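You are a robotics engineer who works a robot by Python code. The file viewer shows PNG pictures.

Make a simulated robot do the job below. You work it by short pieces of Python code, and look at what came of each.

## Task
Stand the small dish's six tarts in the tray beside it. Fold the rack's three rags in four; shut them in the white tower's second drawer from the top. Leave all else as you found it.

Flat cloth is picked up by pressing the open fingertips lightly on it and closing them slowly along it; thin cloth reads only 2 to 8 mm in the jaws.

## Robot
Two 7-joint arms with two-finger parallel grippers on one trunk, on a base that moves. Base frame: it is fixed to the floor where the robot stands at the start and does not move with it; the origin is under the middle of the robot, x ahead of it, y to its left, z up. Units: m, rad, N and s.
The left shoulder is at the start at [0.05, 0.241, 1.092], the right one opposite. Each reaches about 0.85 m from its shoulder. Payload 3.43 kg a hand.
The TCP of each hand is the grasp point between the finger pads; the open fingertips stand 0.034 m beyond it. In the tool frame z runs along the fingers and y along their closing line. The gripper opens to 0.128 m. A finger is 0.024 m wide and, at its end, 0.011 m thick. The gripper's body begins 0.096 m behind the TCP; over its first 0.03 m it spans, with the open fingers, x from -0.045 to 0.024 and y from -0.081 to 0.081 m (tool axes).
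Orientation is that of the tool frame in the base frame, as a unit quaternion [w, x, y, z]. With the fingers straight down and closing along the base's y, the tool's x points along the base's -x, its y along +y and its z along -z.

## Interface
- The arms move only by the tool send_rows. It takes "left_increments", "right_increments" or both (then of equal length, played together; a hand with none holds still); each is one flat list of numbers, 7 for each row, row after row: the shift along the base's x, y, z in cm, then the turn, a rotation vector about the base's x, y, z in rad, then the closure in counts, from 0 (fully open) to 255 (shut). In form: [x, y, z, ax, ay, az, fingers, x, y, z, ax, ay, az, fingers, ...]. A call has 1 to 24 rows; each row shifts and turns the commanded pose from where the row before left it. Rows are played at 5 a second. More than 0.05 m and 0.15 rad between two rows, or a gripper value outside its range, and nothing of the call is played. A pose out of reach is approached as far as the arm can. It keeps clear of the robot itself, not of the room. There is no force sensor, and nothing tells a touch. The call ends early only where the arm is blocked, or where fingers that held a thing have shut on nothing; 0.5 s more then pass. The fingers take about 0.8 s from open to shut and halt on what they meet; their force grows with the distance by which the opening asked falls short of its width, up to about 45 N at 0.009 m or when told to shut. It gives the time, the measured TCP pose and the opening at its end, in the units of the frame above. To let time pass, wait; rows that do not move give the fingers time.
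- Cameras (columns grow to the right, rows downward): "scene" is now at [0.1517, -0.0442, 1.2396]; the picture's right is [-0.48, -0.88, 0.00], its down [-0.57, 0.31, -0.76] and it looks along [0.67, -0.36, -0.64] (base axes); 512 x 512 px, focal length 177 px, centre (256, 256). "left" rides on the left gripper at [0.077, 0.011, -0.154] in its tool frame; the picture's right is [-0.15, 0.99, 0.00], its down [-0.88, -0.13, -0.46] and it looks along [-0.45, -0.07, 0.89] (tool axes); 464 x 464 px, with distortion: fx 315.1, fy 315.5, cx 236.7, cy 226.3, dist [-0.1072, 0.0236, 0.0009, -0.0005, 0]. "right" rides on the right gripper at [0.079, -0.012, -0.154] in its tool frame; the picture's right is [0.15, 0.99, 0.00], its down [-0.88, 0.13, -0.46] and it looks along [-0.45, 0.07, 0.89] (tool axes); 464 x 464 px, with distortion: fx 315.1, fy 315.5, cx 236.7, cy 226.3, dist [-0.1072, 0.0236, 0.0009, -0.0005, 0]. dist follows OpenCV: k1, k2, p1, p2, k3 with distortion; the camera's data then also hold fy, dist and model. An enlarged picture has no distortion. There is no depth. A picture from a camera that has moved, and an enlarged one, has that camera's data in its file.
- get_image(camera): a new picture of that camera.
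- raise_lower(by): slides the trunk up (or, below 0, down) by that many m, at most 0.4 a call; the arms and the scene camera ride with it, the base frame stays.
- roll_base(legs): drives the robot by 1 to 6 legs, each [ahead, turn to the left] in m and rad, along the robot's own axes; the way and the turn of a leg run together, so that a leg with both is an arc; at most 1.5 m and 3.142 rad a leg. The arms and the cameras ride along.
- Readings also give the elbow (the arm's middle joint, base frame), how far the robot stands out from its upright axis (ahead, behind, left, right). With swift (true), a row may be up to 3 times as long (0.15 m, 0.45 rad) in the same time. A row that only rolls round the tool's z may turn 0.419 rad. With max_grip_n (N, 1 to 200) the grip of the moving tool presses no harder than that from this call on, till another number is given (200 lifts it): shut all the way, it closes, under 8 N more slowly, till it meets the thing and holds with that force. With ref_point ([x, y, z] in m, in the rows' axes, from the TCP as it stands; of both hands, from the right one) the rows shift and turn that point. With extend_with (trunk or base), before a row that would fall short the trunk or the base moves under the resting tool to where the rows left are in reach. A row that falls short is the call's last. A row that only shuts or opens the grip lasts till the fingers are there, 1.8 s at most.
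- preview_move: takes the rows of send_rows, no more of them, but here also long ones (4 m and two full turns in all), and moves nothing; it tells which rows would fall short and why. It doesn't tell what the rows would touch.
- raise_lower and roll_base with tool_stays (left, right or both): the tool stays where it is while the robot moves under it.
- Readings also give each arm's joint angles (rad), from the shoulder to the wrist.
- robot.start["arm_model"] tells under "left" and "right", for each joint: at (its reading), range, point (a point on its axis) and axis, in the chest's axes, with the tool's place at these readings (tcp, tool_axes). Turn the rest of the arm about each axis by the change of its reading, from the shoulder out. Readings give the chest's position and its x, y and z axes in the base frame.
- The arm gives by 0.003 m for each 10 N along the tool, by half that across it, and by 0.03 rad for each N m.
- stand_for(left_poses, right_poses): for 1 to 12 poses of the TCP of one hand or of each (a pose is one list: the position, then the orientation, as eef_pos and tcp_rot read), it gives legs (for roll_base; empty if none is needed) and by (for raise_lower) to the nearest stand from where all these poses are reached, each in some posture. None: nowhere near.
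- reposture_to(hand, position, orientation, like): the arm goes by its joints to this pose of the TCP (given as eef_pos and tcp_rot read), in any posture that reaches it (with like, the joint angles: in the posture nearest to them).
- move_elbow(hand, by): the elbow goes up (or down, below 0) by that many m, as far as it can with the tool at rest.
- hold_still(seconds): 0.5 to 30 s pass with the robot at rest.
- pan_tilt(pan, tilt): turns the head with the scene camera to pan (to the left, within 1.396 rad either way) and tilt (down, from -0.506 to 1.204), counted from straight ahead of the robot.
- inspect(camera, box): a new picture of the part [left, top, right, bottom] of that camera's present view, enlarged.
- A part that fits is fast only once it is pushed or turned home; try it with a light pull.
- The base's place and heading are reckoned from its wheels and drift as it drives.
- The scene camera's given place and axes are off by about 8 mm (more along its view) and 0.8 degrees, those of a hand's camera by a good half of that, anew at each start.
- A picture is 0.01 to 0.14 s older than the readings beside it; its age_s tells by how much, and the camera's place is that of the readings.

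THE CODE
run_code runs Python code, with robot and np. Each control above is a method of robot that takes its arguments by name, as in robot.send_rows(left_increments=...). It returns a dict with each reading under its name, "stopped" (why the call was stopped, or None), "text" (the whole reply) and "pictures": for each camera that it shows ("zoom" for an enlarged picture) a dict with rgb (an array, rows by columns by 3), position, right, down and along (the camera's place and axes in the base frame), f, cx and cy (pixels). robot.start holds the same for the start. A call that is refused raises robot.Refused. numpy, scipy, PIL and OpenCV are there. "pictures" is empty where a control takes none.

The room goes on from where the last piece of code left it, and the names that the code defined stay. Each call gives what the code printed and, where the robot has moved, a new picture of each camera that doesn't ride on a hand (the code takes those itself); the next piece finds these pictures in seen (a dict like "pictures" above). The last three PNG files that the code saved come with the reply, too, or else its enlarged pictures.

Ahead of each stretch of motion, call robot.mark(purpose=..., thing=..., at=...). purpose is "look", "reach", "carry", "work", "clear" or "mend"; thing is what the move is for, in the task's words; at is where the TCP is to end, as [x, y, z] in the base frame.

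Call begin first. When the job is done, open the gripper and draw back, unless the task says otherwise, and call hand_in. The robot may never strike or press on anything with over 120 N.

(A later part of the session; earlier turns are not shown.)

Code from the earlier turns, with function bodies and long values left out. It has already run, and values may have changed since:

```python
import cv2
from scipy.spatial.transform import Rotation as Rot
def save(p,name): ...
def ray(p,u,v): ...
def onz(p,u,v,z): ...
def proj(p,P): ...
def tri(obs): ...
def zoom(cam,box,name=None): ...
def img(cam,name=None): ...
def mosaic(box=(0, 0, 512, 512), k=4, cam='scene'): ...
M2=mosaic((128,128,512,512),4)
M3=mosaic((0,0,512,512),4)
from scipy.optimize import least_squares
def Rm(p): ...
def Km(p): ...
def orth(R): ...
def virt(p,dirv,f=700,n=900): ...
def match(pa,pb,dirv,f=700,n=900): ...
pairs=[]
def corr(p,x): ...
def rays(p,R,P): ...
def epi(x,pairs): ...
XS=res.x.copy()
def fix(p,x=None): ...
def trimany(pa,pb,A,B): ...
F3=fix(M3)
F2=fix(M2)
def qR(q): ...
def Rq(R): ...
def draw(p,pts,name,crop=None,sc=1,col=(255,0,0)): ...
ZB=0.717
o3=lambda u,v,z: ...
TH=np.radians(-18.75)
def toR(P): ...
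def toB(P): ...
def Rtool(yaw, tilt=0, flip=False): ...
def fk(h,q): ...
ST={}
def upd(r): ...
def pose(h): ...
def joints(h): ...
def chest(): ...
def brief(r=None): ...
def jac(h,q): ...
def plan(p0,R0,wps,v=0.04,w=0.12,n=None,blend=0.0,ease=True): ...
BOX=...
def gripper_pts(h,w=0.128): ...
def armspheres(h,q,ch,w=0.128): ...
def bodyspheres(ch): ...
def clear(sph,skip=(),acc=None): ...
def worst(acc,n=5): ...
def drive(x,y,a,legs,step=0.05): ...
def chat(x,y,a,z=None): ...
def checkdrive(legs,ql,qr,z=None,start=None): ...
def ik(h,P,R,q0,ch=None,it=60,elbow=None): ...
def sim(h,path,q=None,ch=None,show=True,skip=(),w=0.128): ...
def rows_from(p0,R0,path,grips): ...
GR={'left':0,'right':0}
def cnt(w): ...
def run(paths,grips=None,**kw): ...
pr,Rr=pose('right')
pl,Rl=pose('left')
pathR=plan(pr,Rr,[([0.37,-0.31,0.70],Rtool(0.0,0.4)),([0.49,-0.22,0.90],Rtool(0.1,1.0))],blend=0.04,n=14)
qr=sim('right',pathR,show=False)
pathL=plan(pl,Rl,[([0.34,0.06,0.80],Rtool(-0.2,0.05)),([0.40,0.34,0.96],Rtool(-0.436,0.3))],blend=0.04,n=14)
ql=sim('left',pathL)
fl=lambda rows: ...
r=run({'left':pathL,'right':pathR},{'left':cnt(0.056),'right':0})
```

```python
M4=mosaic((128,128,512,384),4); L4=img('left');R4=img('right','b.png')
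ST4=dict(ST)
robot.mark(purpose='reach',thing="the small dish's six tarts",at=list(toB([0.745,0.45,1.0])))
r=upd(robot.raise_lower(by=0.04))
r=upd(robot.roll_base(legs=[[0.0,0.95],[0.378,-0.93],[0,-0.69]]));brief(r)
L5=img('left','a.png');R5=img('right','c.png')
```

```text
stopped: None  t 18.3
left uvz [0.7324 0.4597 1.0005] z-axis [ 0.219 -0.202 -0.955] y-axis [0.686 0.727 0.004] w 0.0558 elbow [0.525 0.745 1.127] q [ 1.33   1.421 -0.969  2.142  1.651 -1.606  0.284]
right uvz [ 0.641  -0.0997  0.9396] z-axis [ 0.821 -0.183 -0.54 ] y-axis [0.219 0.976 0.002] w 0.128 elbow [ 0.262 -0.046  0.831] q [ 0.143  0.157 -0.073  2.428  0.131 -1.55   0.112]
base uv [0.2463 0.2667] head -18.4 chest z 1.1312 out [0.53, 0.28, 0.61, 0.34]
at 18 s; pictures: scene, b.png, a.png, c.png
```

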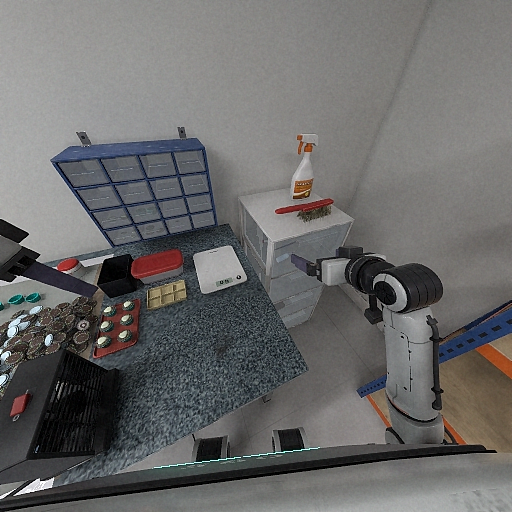

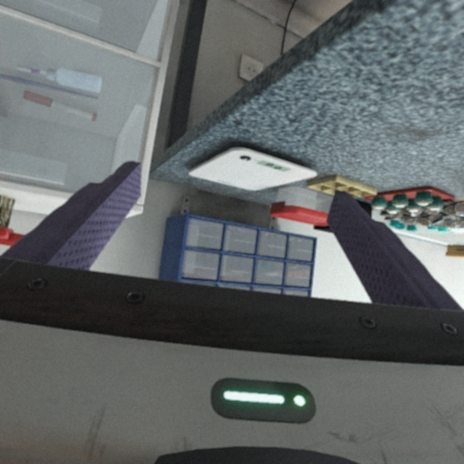

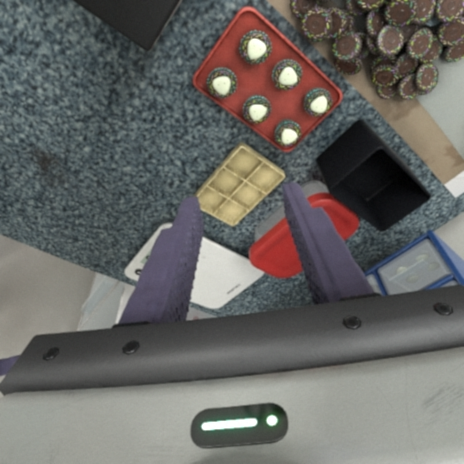

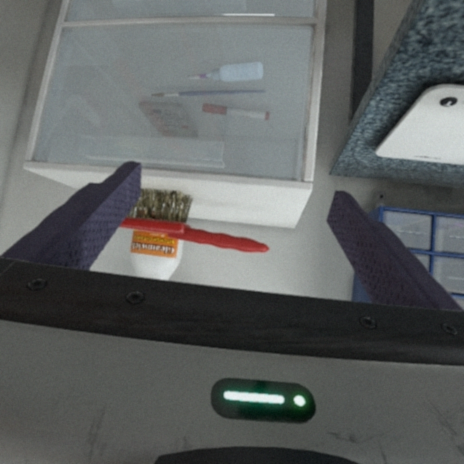

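```python
def hmosaic(cam,box=(0,0,464,348),k=4):
    step=464//k;l,t,r_,b=box
    nx=int(np.ceil((r_-l)/step)); ny=int(np.ceil((b-t)/step))
    tiles=[robot.inspect(camera=cam,box=[l+i*step,t+j*step,l+(i+1)*step,t+(j+1)*step])['pictures']['zoom'] for j in range(ny) for i in range(nx)]
    return tiles
def ortho(ps,z,ur=(0.45,1.05),vr=(0.0,0.65),res=0.001):
    """top view: picture up = +u, picture left = +v"""
    if isinstance(ps,dict): ps=[ps]
    H=int(round((ur[1]-ur[0])/res));W=int(round((vr[1]-vr[0])/res))
    U,V=np.meshgrid(ur[1]-(np.arange(H)+.5)*res,vr[1]-(np.arange(W)+.5)*res,indexing='ij')
    P=toB(np.c_[U.ravel(),V.ravel(),np.full(U.size,z)]);out=np.zeros((H,W,3),np.uint8)
    for p in ps:
        Q=P-p['position'];X=Q@Rm(p);zz=np.maximum(X[:,2],1e-6);x=X[:,0]/zz;y=X[:,1]/zz;ok=X[:,2]>0
        if p.get('dist') is not None:
            k1,k2,p1,p2,k3=p['dist'];r2=x*x+y*y;ok&=r2<1.6;f_=1+k1*r2+k2*r2*r2
            x,y=x*f_+2*p1*x*y+p2*(r2+2*x*x),y*f_+p1*(r2+2*y*y)+2*p2*x*y
        u=p['cx']+p['f']*x-.5;v=p['cy']+p.get('fy',p['f'])*y-.5
        h_,w_=p['rgb'].shape[:2];ok&=(u>-.5)&(v>-.5)&(u<w_-.5)&(v<h_-.5)
        im=cv2.remap(p['rgb'],np.clip(u,-9,9999).reshape(H,W).astype('f4'),np.clip(v,-9,9999).reshape(H,W).astype('f4'),cv2.INTER_CUBIC,borderMode=cv2.BORDER_REPLICATE)
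        ok=ok.reshape(H,W);out[ok]=im[ok]
    return dict(rgb=out,ur=ur,vr=vr,res=res,z=z)
def opt(o,x,y): return np.array([o['ur'][1]-y*o['res'],o['vr'][1]-x*o['res'],o['z']])
def opx(o,P): return ((o['vr'][1]-P[1])/o['res'],(o['ur'][1]-P[0])/o['res'])
M5=mosaic((0,192,384,448),4);F5=fix(M5)
T5=hmosaic('left')
print({k:v for k,v in T5[0].items() if k!='rgb'},{k:v for k,v in T5[1].items() if k!='rgb'})
O3=ortho(F3,ZB);O5=ortho(F5,ZB);OL=ortho(T5,ZB)
save(np.hstack([O3['rgb'],O5['rgb'],OL['rgb']]),'a.png')
```

```text
{'position': array([0.7961, 0.3094, 1.1248]), 'right': array([0.9405, 0.3367, 0.0458]), 'down': array([ 0.2114, -0.6852,  0.697 ]), 'along': array([ 0.2661, -0.6459, -0.7156]), 'f': 1051.9, 'cx': 878.7, 'cy': 842.0, 'age_s': 0.068} {'position': array([0.7961, 0.3094, 1.1248]), 'right': array([0.9405, 0.3367, 0.0458]), 'down': array([ 0.2114, -0.6852,  0.697 ]), 'along': array([ 0.2661, -0.6459, -0.7156]), 'f': 1113.6, 'cx': 469.1, 'cy': 858.8, 'age_s': 0.068}
at 18 s; pictures: a.png
```

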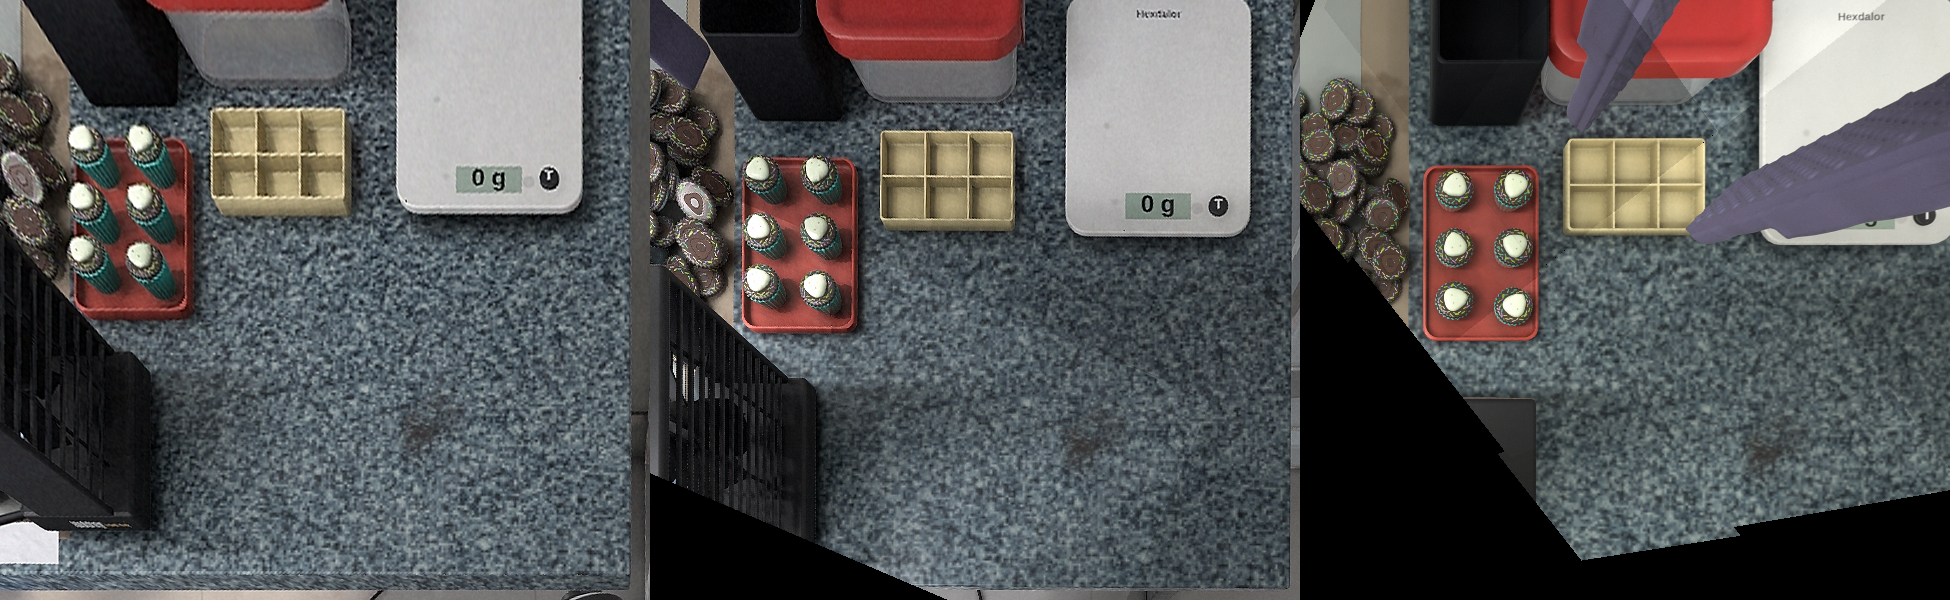

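```python
def gray(o):
    g=cv2.cvtColor(o['rgb'],cv2.COLOR_RGB2GRAY).astype('f4');return cv2.GaussianBlur(g,(0,0),1.0)-cv2.GaussianBlur(g,(0,0),8)
def omatch(oa,ob,ok,rad=35,hs=14,step=16,th=0.75):
    ga,gb=gray(oa),gray(ob);H,W=ga.shape;A=[];B=[]
    for y in range(hs,H-hs,step):
        for x in range(hs,W-hs,step):
            P=opt(oa,x+.5,y+.5)
            if not ok(P[0],P[1]):continue
            if oa['rgb'][y-hs:y+hs+1,x-hs:x+hs+1].sum(2).min()==0 and (oa['rgb'][y-hs:y+hs+1,x-hs:x+hs+1].sum(2)==0).sum()>10:continue
            x0=max(0,x-hs-rad);y0=max(0,y-hs-rad)
            c=cv2.matchTemplate(gb[y0:y+hs+rad+1,x0:x+hs+rad+1],ga[y-hs:y+hs+1,x-hs:x+hs+1],cv2.TM_CCOEFF_NORMED)
            j,i=np.unravel_index(c.argmax(),c.shape)
            if c[j,i]<th or not(0<i<c.shape[1]-1 and 0<j<c.shape[0]-1):continue
            dx=.5*(c[j,i-1]-c[j,i+1])/(c[j,i-1]-2*c[j,i]+c[j,i+1]);dy=.5*(c[j-1,i]-c[j+1,i])/(c[j-1,i]-2*c[j,i]+c[j+1,i])
            A.append(P);B.append(opt(ob,x0+i+dx+hs+.5,y0+j+dy+hs+.5))
    return np.array(A),np.array(B)
def free(u,v): return (0.49<u<0.795 and 0.03<v<0.42) or (0.49<u<0.69 and 0.03<v<0.465)
def camrays(p,Proom):
    X=(toB(Proom)-p['position'])@orth(Rm(p));return X/np.linalg.norm(X,axis=1)[:,None]
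def meta(p): return {k:v for k,v in p.items() if k!='rgb'}
OBS=[]   # (kind, raw camera, stand, rays) pairs against the reference view
def addobs(ref,new,ok=free,**kw):
    (ka,rawa,useda,sa,oa),(kb,rawb,usedb,sb,ob)=ref,new
    A,B=omatch(oa,ob,ok,**kw);print('matches',len(A), (B-A).mean(0) if len(A) else None)
    if len(A)>5: OBS.append(((ka,meta(rawa),sa,camrays(useda,A)),(kb,meta(rawb),sb,camrays(usedb,B))))
REF=('scene',M5,F5,1,O5)
addobs(REF,('scene',M3,F3,0,O3));addobs(REF,('scene',M2,F2,0,ortho(F2,ZB)));addobs(REF,('left',T5[0],T5[0],1,OL))
addobs(('scene',M3,F3,0,O3),('right',R4,R4,0,ortho(R4,ZB)),th=0.6)
def back(ob,X,z,dr):
    k,raw,s,d=ob;o,R=corr(raw,X[k]);d=d@R.T;P=o+d*((z-o[2])/d[:,2])[:,None]
    if s!=1:
        a=dr[s];P=P@Rot.from_euler('z',a[2]).as_matrix().T+[a[0],a[1],0]
    return P[:,:2]
sub=[(pa,pb,A[::6],B[::6]) for pa,pb,A,B in pairs[:9]]
def unpack(x): return {'scene':x[:6],'left':x[6:12],'right':x[12:18]},x[18],{0:x[19:22]}
def resid(x):
    X,z,dr=unpack(x)
    out=[((back(a,X,z,dr)-back(b,X,z,dr))/0.0004).ravel() for a,b in OBS]
    out.append(epi(X['scene'],sub)/0.0004)
    out.append(x[:18]/np.r_[[.01]*3,.004,.004,.008,([.006]*3+[.003]*3)*2])
    return np.concatenate(out)
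x0=np.r_[XS,np.zeros(12),ZB,0,0,0]
sol=least_squares(resid,x0,loss='soft_l1');sd=np.sqrt(np.diag(np.linalg.inv(sol.jac.T@sol.jac)))
print(unpack(sol.x));print(unpack(sd))
X,z,dr=unpack(sol.x)
for a,b in OBS: print(a[0],b[0],np.median(abs(back(a,X,z,dr)-back(b,X,z,dr)),0)*1000)
```

```text
matches 490 [0.0138 0.0117 0.    ]
matches 490 [0.0137 0.0118 0.    ]
matches 339 [-0.0068 -0.0277  0.    ]
matches 275 [0.0037 0.0255 0.    ]
({'scene': array([-0.0025, -0.0133, -0.0228,  0.0011,  0.0043, -0.0066]), 'left': array([ 0.0084,  0.0054, -0.0002, -0.0135, -0.0011, -0.0168]), 'right': array([ 0.0007,  0.0208,  0.0094,  0.0007,  0.0181, -0.0119])}, np.float64(0.7601069860147048), {0: array([ 0.0096,  0.004 , -0.0053])})
({'scene': array([0.0002, 0.0008, 0.0006, 0.0001, 0.0002, 0.0002]), 'left': array([0.0005, 0.0008, 0.0008, 0.0009, 0.0004, 0.0005]), 'right': array([0.0005, 0.0011, 0.0004, 0.0008, 0.0009, 0.0004])}, np.float64(0.0011371819092225216), {0: array([0.0008, 0.0003, 0.0001])})
scene scene [0.0367 0.1001]
scene scene [0.0428 0.1021]
scene left [0.0516 0.0496]
scene right [0.4312 0.9599]
at 18 s; pictures: none, as the robot has not moved
```

```python
def angres(a,b,X,z,dr):
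    P=np.c_[back(a,X,z,dr),np.full(len(a[3]),z)]
    k,raw,s,d=b
    if s!=1:
        t=dr[s];P=(P-[t[0],t[1],0])@Rot.from_euler('z',t[2]).as_matrix()
    o,R=corr(raw,X[k]);Q=(P-o)@R;Q/=np.linalg.norm(Q,axis=1)[:,None]
    return (Q-d)
def resid(x):
    X,z,dr=unpack(x)
    out=[(angres(a,b,X,z,dr)/0.0006*np.sqrt(60/len(a[3]))).ravel() for a,b in OBS]
    out.append(epi(X['scene'],sub)/0.0006)
    out.append(x[:18]/np.r_[[.01]*3,.004,.004,.008,([.006]*3+[.003]*3)*2])
    return np.concatenate(out)
sol=least_squares(resid,x0,loss='soft_l1');sd=np.sqrt(np.diag(np.linalg.inv(sol.jac.T@sol.jac)))
print(unpack(sol.x));print(unpack(sd))
X,z,dr=unpack(sol.x)
for a,b in OBS: print(a[0],b[0],np.median(abs(angres(a,b,X,z,dr)),0)*1000)
zf=zoom('left',[160,140,330,310])
p,R=pose('left');w=ST['left_width']
pts=[p+R@np.array([sx*0.012,sy*(w/2+th),zz]) for sx in(-1,1) for sy in(-1,1) for th in(0,0.011) for zz in (0.034,0.0)]
draw(fix(zf,X['left']),pts,'a.png',sc=2)
```

```text
({'scene': array([-0.0044, -0.0051, -0.0161,  0.0024,  0.003 , -0.0043]), 'left': array([ 0.0073, -0.0018,  0.0068, -0.0007, -0.0036, -0.0099]), 'right': array([-0.0008,  0.0078,  0.0134, -0.0083,  0.0032, -0.0068])}, np.float64(0.7427891395343359), {0: array([-0.002 ,  0.0044, -0.0059])})
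({'scene': array([0.0003, 0.0012, 0.0009, 0.0002, 0.0003, 0.0004]), 'left': array([0.001 , 0.0014, 0.0013, 0.0017, 0.0008, 0.0008]), 'right': array([0.0008, 0.0015, 0.0009, 0.0012, 0.0016, 0.0009])}, np.float64(0.002172936403947605), {0: array([0.0013, 0.0006, 0.0003])})
scene scene [0.0576 0.0287 0.0078]
scene scene [0.0327 0.0358 0.0243]
scene left [0.1388 0.1473 0.0742]
scene right [0.7725 1.0943 0.2122]
at 18 s; pictures: a.png
```

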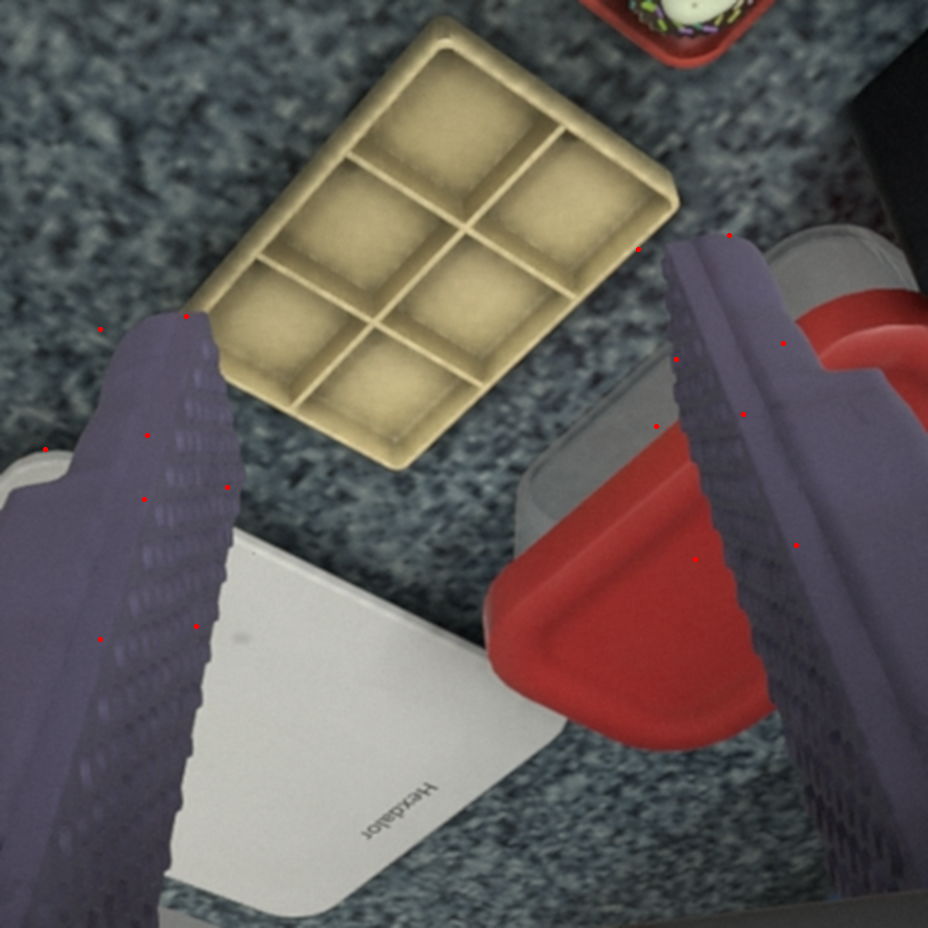

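```python
TIPS=[]
def addtip(h,pz,uv,toolpt):
    p,R=pose(h);d=np.array([(uv[0]-pz['cx'])/pz['f'],(uv[1]-pz['cy'])/pz['f'],1.]);TIPS.append((h,meta(pz),p+R@np.array(toolpt),d/np.linalg.norm(d)))
addtip('left',zf,(207/2,313/2),[0.012,-w/2,0.034]);addtip('left',zf,(664/2,243/2),[0.012,w/2,0.034])
print(proj(zf,np.array([t[2] for t in TIPS]))*2)
ZB=0.75;OBS=[]
F5=fix(M5,X['scene']);F3=fix(M3,X['scene']);F2=fix(M2,X['scene']);T5f=[fix(t,X['left']) for t in T5];R4f=fix(R4,X['right'])
def free(u,v): return (0.465<u<0.755 and 0.03<v<0.39) or (0.465<u<0.65 and 0.03<v<0.43)
O5=ortho(F5,ZB);O3=ortho(F3,ZB);OL=ortho(T5f,ZB)
REF=('scene',M5,F5,1,O5)
addobs(REF,('scene',M3,F3,0,O3),free);addobs(REF,('scene',M2,F2,0,ortho(F2,ZB)),free);addobs(REF,('left',T5[0],T5f[0],1,OL),free)
def tipres(X):
    out=[]
    for h,raw,P,d in TIPS:
        o,R=corr(raw,X[h]);Q=(P-o)@R;out.append((Q/np.linalg.norm(Q)-d)/np.array([0.002,0.005,0.005]))
    return np.concatenate(out)
def resid(x):
    X,z,dr=unpack(x)
    out=[(angres(a,b,X,z,dr)/0.0006*np.sqrt(30/len(a[3]))).ravel() for a,b in OBS]
    out.append(epi(X['scene'],sub)/0.001);out.append(tipres(X))
    out.append(x[:18]/np.r_[[.01]*3,.004,.004,.008,([.006]*3+[.003]*3)*2])
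    return np.concatenate(out)
def solve():
    global sol,X,ZB,dr
    sol=least_squares(resid,sol.x,loss='soft_l1');sd=np.sqrt(np.diag(np.linalg.inv(sol.jac.T@sol.jac)))
    X,ZB,dr=unpack(sol.x);print(X,ZB,dr);print('sd',unpack(sd));print('tips',tipres(X))
    for a,b in OBS: print(a[0],b[0],np.median(abs(angres(a,b,X,ZB,dr)),0)*1000)
solve()
F5=fix(M5,X['scene']);T5f=[fix(t,X['left']) for t in T5];L5f=fix(L5,X['left'])
save(np.hstack([ortho(F5,ZB+0.025,(0.62,0.92),(0.22,0.55),0.0005)['rgb'],ortho(T5f,ZB+0.025,(0.62,0.92),(0.22,0.55),0.0005)['rgb']]),'a.png')
save(M5['rgb'][200:1024,0:900],'b.png')
```

```text
[[167.5182 263.1602]
 [642.2017 195.1994]]
matches 424 [-0.0018 -0.0023  0.    ]
matches 424 [-0.0021 -0.0014  0.    ]
matches 323 [0.0029 0.0068 0.    ]
{'scene': array([-0.0041, -0.0059, -0.0167,  0.0023,  0.0033, -0.0048]), 'left': array([ 0.007 , -0.0012,  0.0063, -0.0034, -0.003 , -0.011 ]), 'right': array([-0., -0.,  0., -0.,  0., -0.])} 0.7463321479373843 {0: array([ 0.0003,  0.0048, -0.0058])}
sd ({'scene': array([0.0003, 0.0015, 0.0012, 0.0002, 0.0004, 0.0003]), 'left': array([0.0013, 0.0017, 0.0017, 0.0006, 0.0007, 0.0009]), 'right': array([0.006, 0.006, 0.006, 0.003, 0.003, 0.003])}, np.float64(0.0010852993659180657), {0: array([0.0007, 0.0007, 0.0005])})
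tips [ 0.7598 -0.1531  0.0232 -1.4377  0.2464  0.116 ]
scene scene [0.0418 0.0292 0.0055]
scene scene [0.0413 0.0458 0.0279]
scene left [0.1152 0.0974 0.0684]
at 18 s; pictures: a.png, b.png
```

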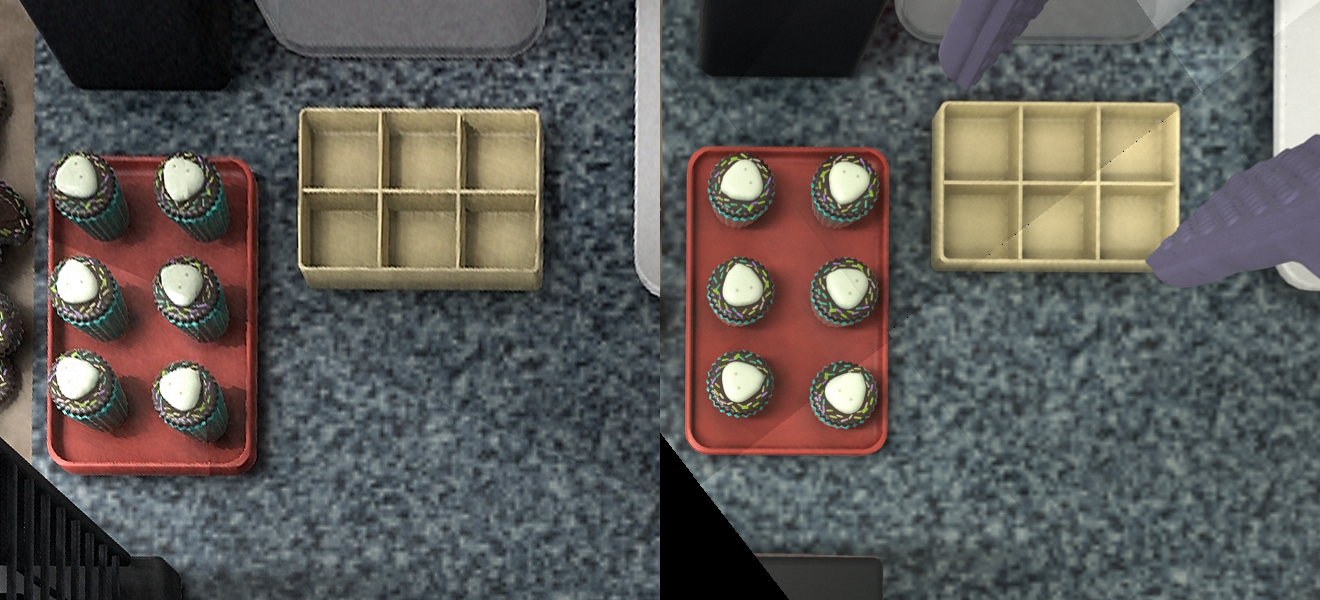

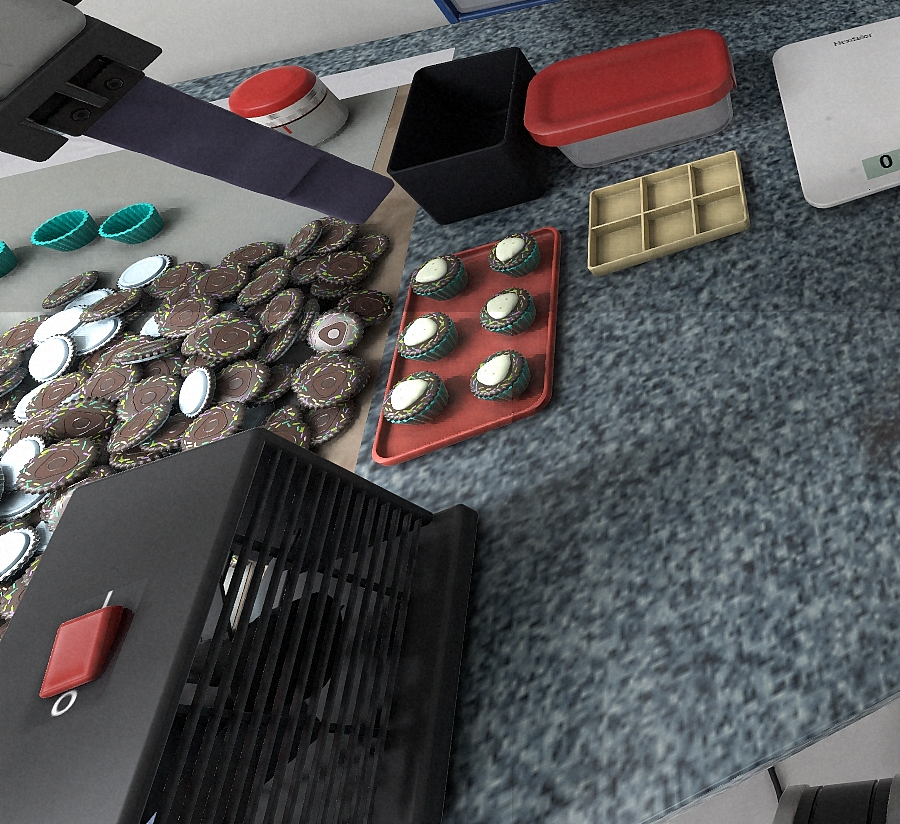

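```python
oS=ortho(F5,ZB+0.025,(0.62,0.92),(0.22,0.55),0.0005);oL=ortho(T5f,ZB+0.025,(0.62,0.92),(0.22,0.55),0.0005)
def otri(lst):
    A=np.zeros((3,3));b=np.zeros(3);rs=[]
    for cam,o,x,y in lst:
        c=toR(cam['position']);d=opt(o,x,y)-c;d/=np.linalg.norm(d);M=np.eye(3)-np.outer(d,d);A+=M;b+=M@c;rs.append((c,M))
    P=np.linalg.solve(A,b);return P,round(float(np.linalg.norm(rs[0][1]@(P-rs[0][0]))),4)
for nm,a,b in [('tray x1',(385,191),(1021,184)),('tray x2',(462,192),(1099,184)),('cream FL',(76,176),(741,181)),('cream FR',(182,178),(848,182)),('cream ML',(77,281),(741,285)),('cream MR',(181,284),(846,286)),('cream NL',(76,376),(740,381)),('cream NR',(179,388),(845,391)),('dish',(150,157),(800,148))]:
    print(nm,otri([(F5,oS,*a),(T5f[0],oL,b[0]-660,b[1])]))
P,e=tri([(F5,263,200+428),(L5f,148,49)]);print('heater corner',toR(P),e)
print(toR(onz(F5,80,200+485,P[2])),toR(onz(F5,112,200+823,P[2])))
print('bench corner',toR(onz(F5,308*4,(370-192)*4,ZB)))
print('black box',toR(onz(F5,388,200+170,0.82)),toR(onz(F5,515,200+148,0.82)))
```

```text
tray x1 (array([0.8358, 0.3619, 0.7573]), 0.0007)
tray x2 (array([0.835 , 0.3221, 0.7581]), 0.0003)
cream FL (array([0.8281, 0.5097, 0.7751]), 0.0005)
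cream FR (array([0.8272, 0.457 , 0.7754]), 0.0002)
cream ML (array([0.7767, 0.5097, 0.7744]), 0.0004)
cream MR (array([0.7757, 0.4579, 0.7744]), 0.0001)
cream NL (array([0.7292, 0.5101, 0.7747]), 0.0005)
cream NR (array([0.7236, 0.4586, 0.7751]), 0.0001)
dish (array([0.8492, 0.4789, 0.764 ]), 0.0009)
heater corner [0.642  0.4857 0.9133] [0.0007413406516232145, 0.0007413406516233204]
[0.6452 0.5528 0.9133] [0.5072 0.4921 0.9133]
bench corner [0.4545 0.0251 0.7463]
black box [0.9038 0.5284 0.82  ] [0.8902 0.4382 0.82  ]
at 18 s; pictures: none, as the robot has not moved
```

```python
BOX.update({'bench':([0.4545,0.025,0.715],[1.25,2.0,ZB]),'heater':([0.49,0.485,0.74],[0.646,0.56,0.915]),'heaterfoot':([0.49,0.45,0.74],[0.646,0.57,0.765]),
 'scale':([0.78,0.06,0.74],[0.97,0.235,0.765]),'cabinet':([1.02,0.10,0.83],[1.26,0.52,1.14]),'blackbox':([0.88,0.43,0.74],[0.99,0.535,0.825]),'lidbox':([0.89,0.27,0.74],[1.0,0.43,0.81])})
def RT(yaw_deg,tilt=0,flip=False): return Rtool(TH+np.radians(yaw_deg),tilt,flip)
RD=RT(-45)
NV=np.array([1,-1,0])/np.sqrt(2)
tarts=[np.array(t) for t in [(0.7275,0.5098),(0.7225,0.4585),(0.7745,0.5098),(0.774,0.458),(0.8245,0.5095),(0.8245,0.4575)]]
hov=toB(np.r_[tarts[0],0.86]-0.004*NV)
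path=plan(*pose('left'),[(hov,RD)],v=0.03)
q=sim('left',path,w=0.056,show=False)
sim('left',plan(hov,RD,[(hov-[0,0,0.065],RD)]),q,w=0.05,show=False)
robot.mark(purpose='reach',thing='first tart',at=list(hov))
r=run({'left':path},{'left':cnt(0.048)});brief(r)
L6=img('left','a.png');T6=hmosaic('left');zf=zoom('left',[160,140,330,310],'b.png')
```

```text
left err 0.0 q [ 1.11  1.39 -1.18  2.02  1.47 -1.55  0.14] elb [0.53  0.741 1.105] [('heater', 'l.finger', 0.036), ('heater', 'l.body', 0.043), ('heaterfoot', 'l.finger', 0.074), ('heater', 'l.wrist', 0.078), ('bench', 'l.finger', 0.08)]
left err 0.0 q [ 1.    1.36 -1.26  1.97  1.36 -1.38  0.15] elb [0.534 0.737 1.091] [('heater', 'l.body', 0.013), ('bench', 'l.finger', 0.015), ('heater', 'l.cam', 0.03), ('heater', 'l.finger', 0.038), ('heater', 'l.wrist', 0.039)]
stopped: None  t 20.1
left uvz [0.7248 0.5131 0.8599] z-axis [ 0.002 -0.    -1.   ] y-axis [0.707 0.707 0.001] w 0.0478 elbow [0.529 0.741 1.104] q [ 1.079  1.395 -1.148  2.018  1.468 -1.548  0.143]
right uvz [ 0.6409 -0.0998  0.9397] z-axis [ 0.821 -0.183 -0.54 ] y-axis [0.219 0.976 0.002] w 0.128 elbow [ 0.262 -0.046  0.831] q [ 0.143  0.157 -0.073  2.428  0.131 -1.55   0.112]
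base uv [0.2464 0.2666] head -18.4 chest z 1.1312 out [0.53, 0.28, 0.61, 0.34]
at 20 s; pictures: scene, a.png, b.png
```

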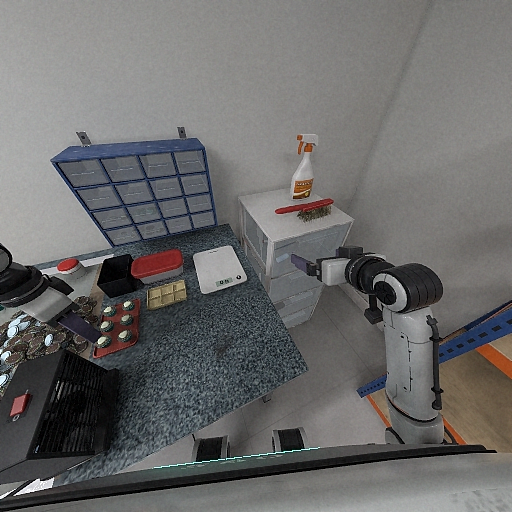

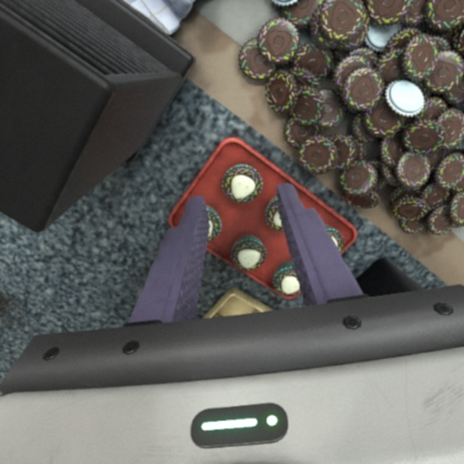

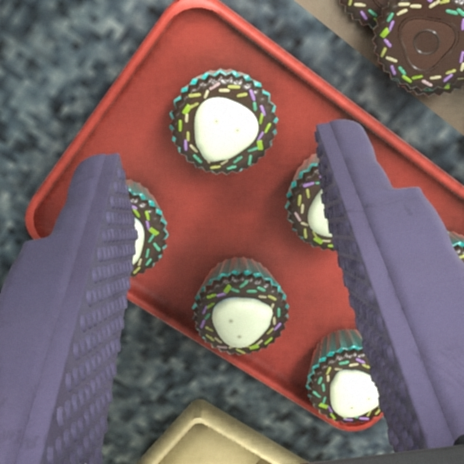

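```python
T6f=[fix(t,X['left']) for t in T6];OL6=ortho(T6f,ZB)
def free2(u,v): return (0.6<u<0.79 and 0.25<v<0.425) or (0.655<u<0.685 and 0.4<v<0.535)
addobs(REF,('left',T6[0],T6f[0],1,OL6),free2,hs=10,step=8)
addobs(('left',T5[0],fix(T5[0],X['left']),1,ortho([fix(t,X['left']) for t in T5],ZB)),('left',T6[0],T6f[0],1,OL6),free2,hs=10,step=8)
solve()
F5=fix(M5,X['scene']);T5f=[fix(t,X['left']) for t in T5];T6f=[fix(t,X['left']) for t in T6]
box=((0.68,0.88),(0.26,0.55),0.0003)
o5=ortho(T5f,ZB+0.021,*box);o6=ortho(T6f,ZB+0.021,*box)
save(np.vstack([o5['rgb'],o6['rgb']]),'a.png')
```

```text
matches 303 [ 0.0008  0.0024 -0.0037]
matches 317 [-0.0007  0.0007  0.    ]
{'scene': array([-0.0039, -0.0077, -0.018 ,  0.0023,  0.0027, -0.0053]), 'left': array([ 0.0101,  0.0008,  0.0056, -0.0035, -0.0012, -0.0128]), 'right': array([-0.,  0.,  0.,  0.,  0.,  0.])} 0.7474148140807767 {0: array([ 0.0006,  0.004 , -0.0058])}
sd ({'scene': array([0.0002, 0.0007, 0.0006, 0.0002, 0.0004, 0.0003]), 'left': array([0.0007, 0.001 , 0.0006, 0.0005, 0.0005, 0.0004]), 'right': array([0.006, 0.006, 0.006, 0.003, 0.003, 0.003])}, np.float64(0.0005302415300332753), {0: array([0.0003, 0.0005, 0.0005])})
tips [ 0.5468 -1.0188 -0.071  -2.8481 -0.5242  0.0911]
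scene scene [0.0599 0.0269 0.0073]
scene scene [0.0449 0.0391 0.0274]
scene left [0.1746 0.1129 0.0712]
scene left [0.1505 0.1086 0.05  ]
left left [0.1135 0.1628 0.0373]
at 20 s; pictures: a.png
```

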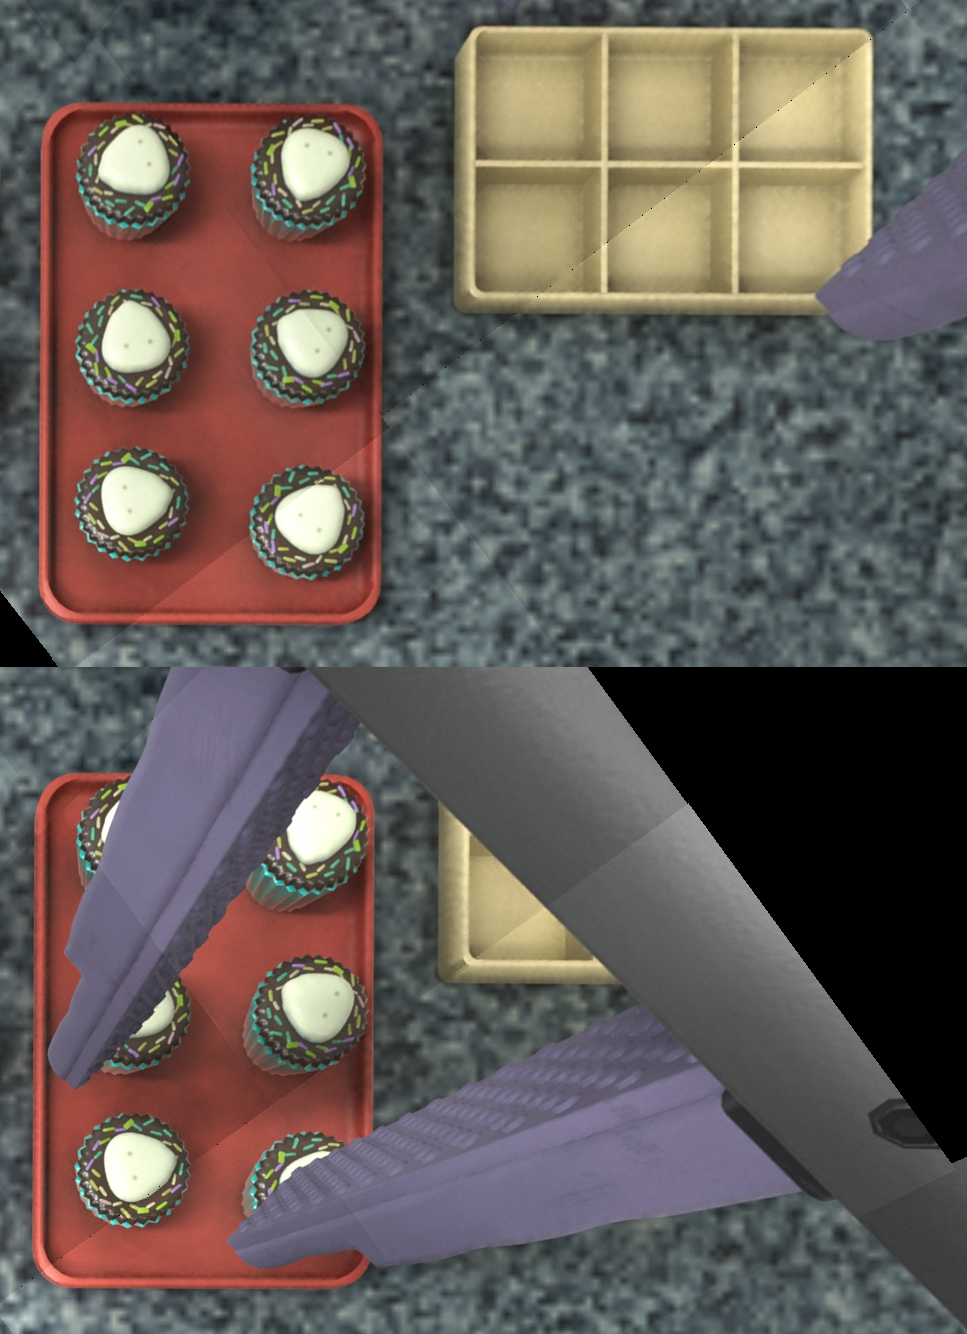

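```python
tarts=[np.array(t) for t in [(0.7291,0.5104),(0.7234,0.4579),(0.7762,0.5104),(0.776,0.4576),(0.8287,0.5101),(0.828,0.4576)]]
cells=[np.array(c) for c in [(0.8553,0.3037),(0.8153,0.3037),(0.8553,0.344),(0.8153,0.344),(0.8553,0.3842),(0.8153,0.3842)]]
ZG=0.7965
def at(xy,z): return toB(np.r_[xy,z]-0.004*NV)
g=at(tarts[0],ZG)
robot.mark(purpose='reach',thing='first tart',at=list(g))
r=run({'left':plan(*pose('left'),[(g,RD)],v=0.022)},{'left':cnt(0.048)})
za=zoom('left',[160,140,330,310])
r=run({'left':[(g,RD)]},{'left':255},max_grip_n=6);brief(r)
zb=zoom('left',[160,140,330,310]);zs=zoom('scene',[40,270,170,400])
save(np.hstack([za['rgb'],zb['rgb']]),'a.png');save(zs,'b.png')
```

```text
stopped: None  t 22.6
left uvz [0.7265 0.5134 0.7969] z-axis [ 0.002 -0.    -1.   ] y-axis [0.707 0.707 0.001] w 0.0326 elbow [0.532 0.737 1.089] q [ 0.96   1.356 -1.213  1.963  1.363 -1.396  0.14 ]
right uvz [ 0.6409 -0.0998  0.9397] z-axis [ 0.821 -0.183 -0.54 ] y-axis [0.219 0.976 0.002] w 0.128 elbow [ 0.262 -0.046  0.831] q [ 0.143  0.157 -0.073  2.428  0.131 -1.55   0.112]
base uv [0.2464 0.2666] head -18.4 chest z 1.1312 out [0.53, 0.28, 0.6, 0.34]
at 23 s; pictures: scene, a.png, b.png
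```

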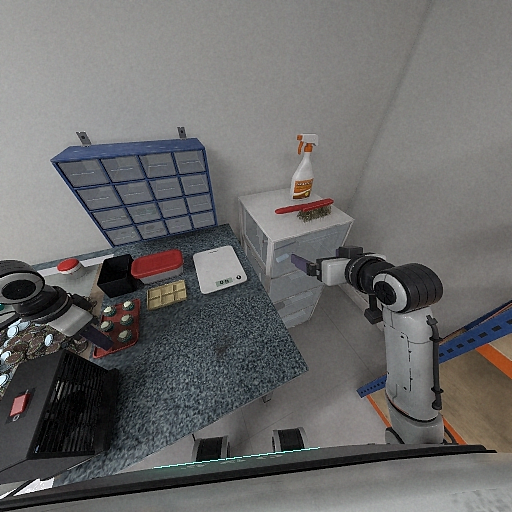

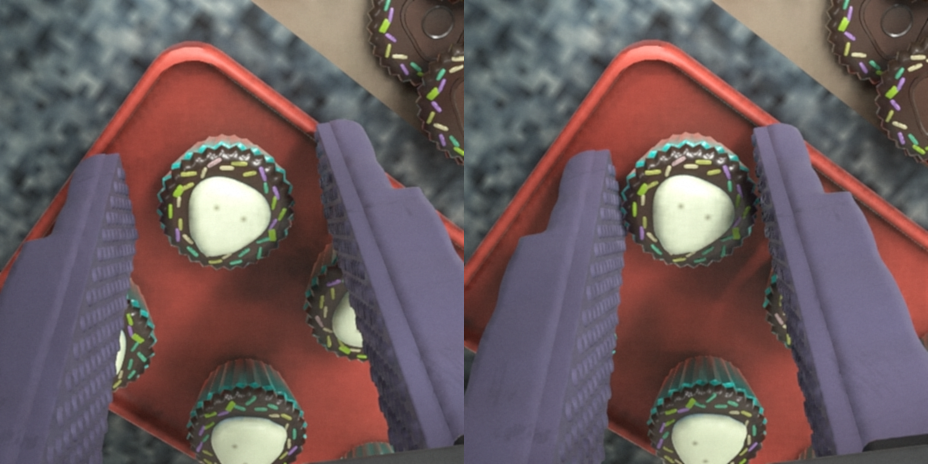

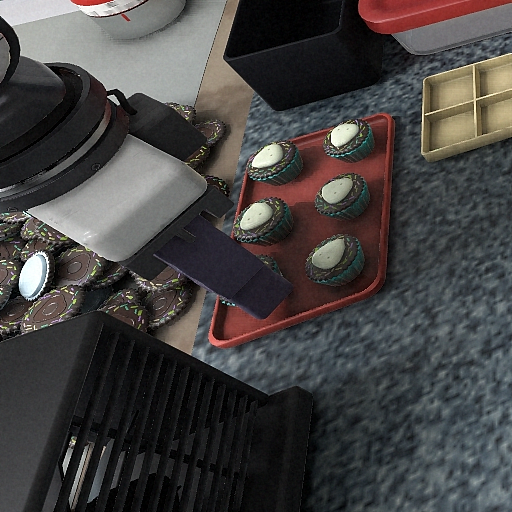

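```python
def carry_path(cell,zend):
    p,R=pose('left');up=p.copy();up[2]=ZG+0.047
    return plan(p,R,[(up,RD),(at(cell,ZG+0.047),RD),(at(cell,zend),RD)],v=0.03,blend=0.012)
path=carry_path(cells[0],ZG+0.018)
sim('left',path,w=0.033,show=False)
robot.mark(purpose='carry',thing='first tart',at=list(at(cells[0],ZG)))
r=run({'left':path});brief(r)
za=zoom('left',[160,140,330,310]);zs=zoom('scene',[120,240,220,340])
def cellpts(z=0.759):
    return [toB([u,v,z]) for u in(0.7953,0.8353,0.8753) for v in(0.2836,0.3238,0.3641,0.4043)]
draw(fix(za,X['left']),cellpts(),'a.png',sc=1.5);draw(fix(zs,X['scene']),cellpts(),'b.png',sc=1.5)
```

```text
left err 0.0 q [ 1.22  0.57 -1.23  1.25  1.25 -1.61  0.16] elb [0.661 0.538 1.045] [('lidbox', 'l.finger', 0.008), ('heater', 'l.body', 0.013), ('bench', 'l.finger', 0.031), ('heater', 'l.cam', 0.043), ('heater', 'l.finger', 0.046)]
stopped: None  t 25.4
left uvz [0.8525 0.3062 0.8139] z-axis [ 0.  0. -1.] y-axis [0.707 0.707 0.   ] w 0.0326 elbow [0.662 0.538 1.047] q [ 1.23   0.571 -1.25   1.246  1.26  -1.602  0.162]
right uvz [ 0.641  -0.0997  0.9397] z-axis [ 0.821 -0.185 -0.54 ] y-axis [0.22  0.976 0.   ] w 0.128 elbow [ 0.262 -0.046  0.831] q [ 0.143  0.157 -0.073  2.428  0.131 -1.552  0.112]
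base uv [0.2464 0.2666] head -18.4 chest z 1.1311 out [0.61, 0.28, 0.46, 0.34]
at 25 s; pictures: scene, a.png, b.png
```

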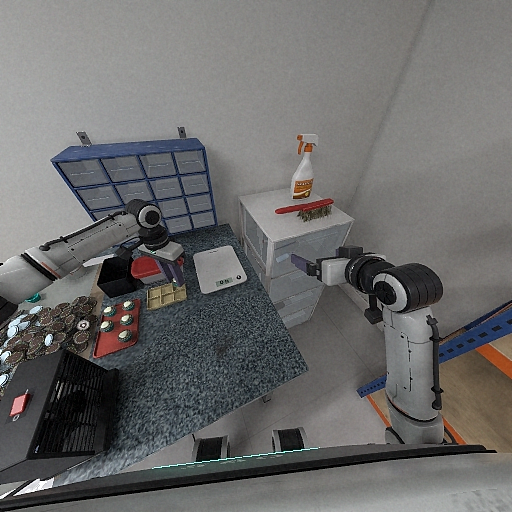

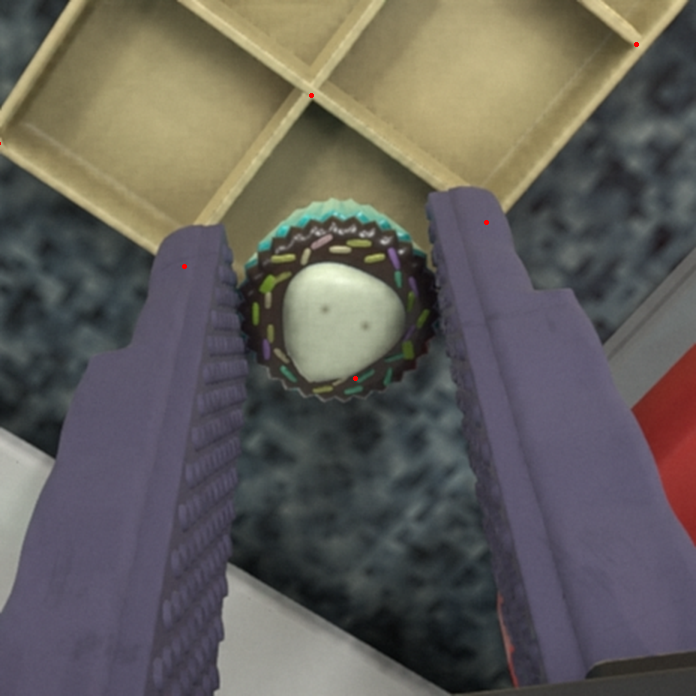

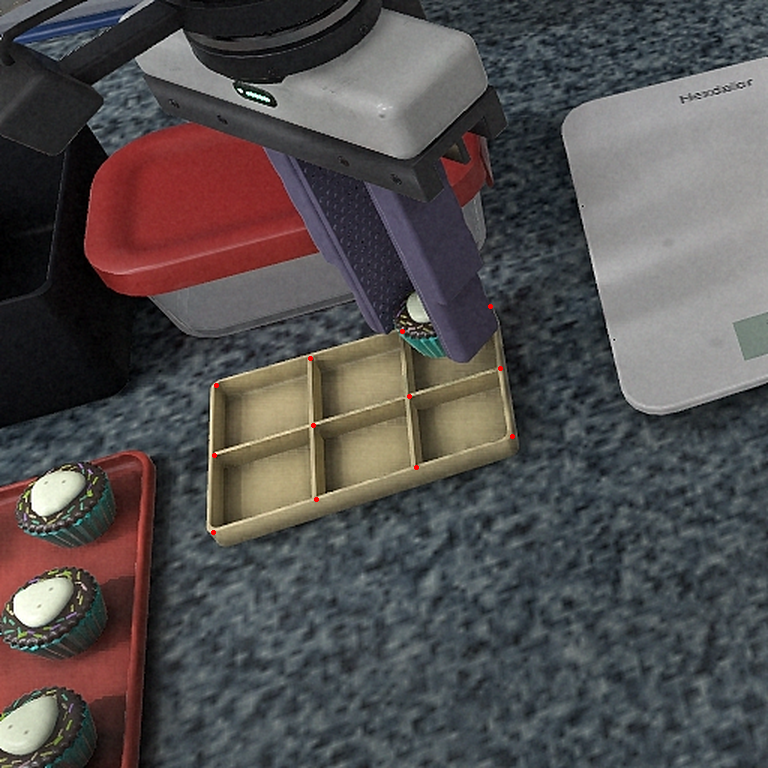

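```python
ims=[]
for z in (0.79,0.80):
    ims.append(np.hstack([ortho(F5,z,(0.85,0.97),(0.25,0.45),0.0004)['rgb'],ortho(T5f,z,(0.85,0.97),(0.25,0.45),0.0004)['rgb']]))
save(np.vstack(ims),'a.png')
```

```text
at 25 s; pictures: a.png
```

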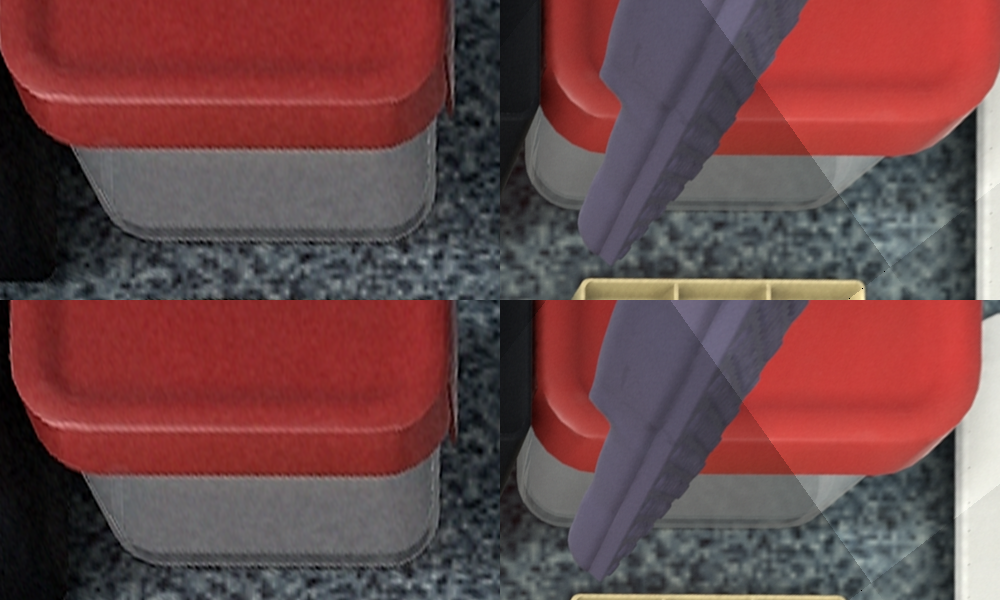

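```python
BOX['lidbox']=([0.899,0.265,0.74],[1.0,0.44,0.82])
def release(cell):
    g=at(cell,ZG+0.0003)
    run({'left':[(g,RD)]},{'left':cnt(0.0405)})
def pick(k,name):
    p,R=pose('left');up=p.copy();up[2]=ZG+0.034
    g=at(tarts[k],ZG)
    path=plan(p,R,[(up,RD),(at(tarts[k],ZG+0.036),RD),(at(tarts[k],ZG+0.01),RD)],v=0.03,blend=0.01,ease=True)+[(at(tarts[k],ZG+0.003),RD),(g,RD)]
    gr=[cnt(0.0405)]*2+[cnt(0.046)]*(len(path)-2)
    robot.mark(purpose='reach',thing=name,at=list(g))
    run({'left':path},{'left':gr})
    za=zoom('left',[160,140,330,310])
    r=run({'left':[(g,RD)]},{'left':255},max_grip_n=6);print('width',ST['left_width'])
    zb=zoom('left',[160,140,330,310]);return np.hstack([za['rgb'],zb['rgb']])
g=at(cells[0],ZG+0.0003)
run({'left':[(g+[0,0,0.008],RD),(g+[0,0,0.002],RD),(g,RD)]})
robot.mark(purpose='clear',thing='first tart',at=list(g+[0,0,0.034]))
release(cells[0]);print(ST['left_width'])
im=pick(1,'second tart');save(im,'a.png');zoom('scene',[85,260,205,380],'b.png')
```

```text
0.0406
width 0.033
at 31 s; pictures: scene, a.png, b.png
```

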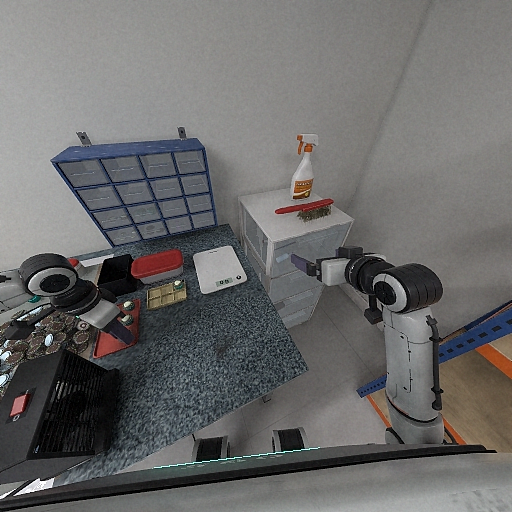

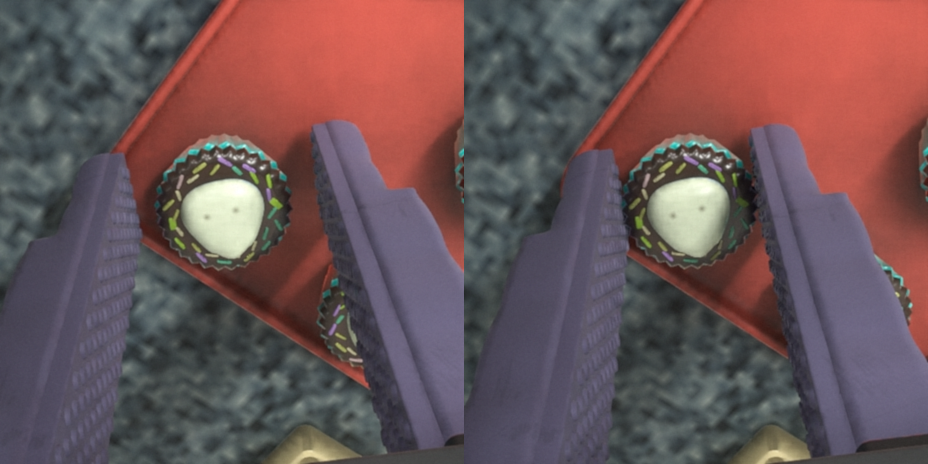

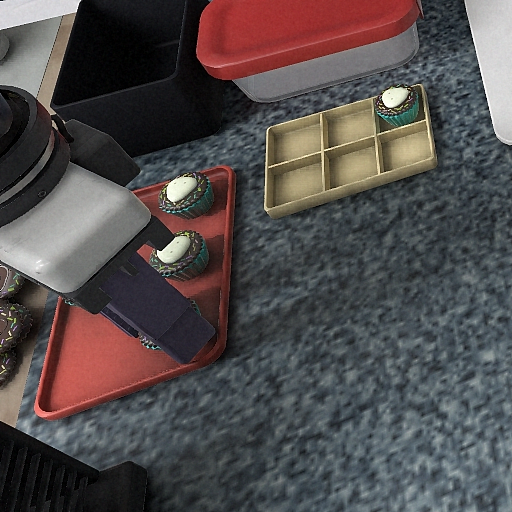

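```python
def place(k,name):
    g=at(cells[k],ZG+0.0003)
    path=carry_path(cells[k],ZG+0.016)
    if len(path)>2: pass
    path+=[(g+[0,0,0.008],RD),(g+[0,0,0.002],RD),(g,RD)]
    robot.mark(purpose='carry',thing=name,at=list(g))
    run({'left':path})
    za=zoom('left',[160,140,330,310]);print('held',ST['left_width'],toR(pose('left')[0]))
    robot.mark(purpose='clear',thing=name,at=list(g+[0,0,0.034]))
    release(cells[k]);zb=zoom('left',[160,140,330,310]);return np.hstack([za['rgb'],zb['rgb']])
a=place(1,'second tart');b=pick(2,'third tart');save(np.vstack([a,b]),'a.png');zoom('scene',[85,260,205,380],'b.png')
```

```text
held 0.0325 [0.8124 0.3058 0.797 ]
width 0.0325
at 38 s; pictures: scene, a.png, b.png
```

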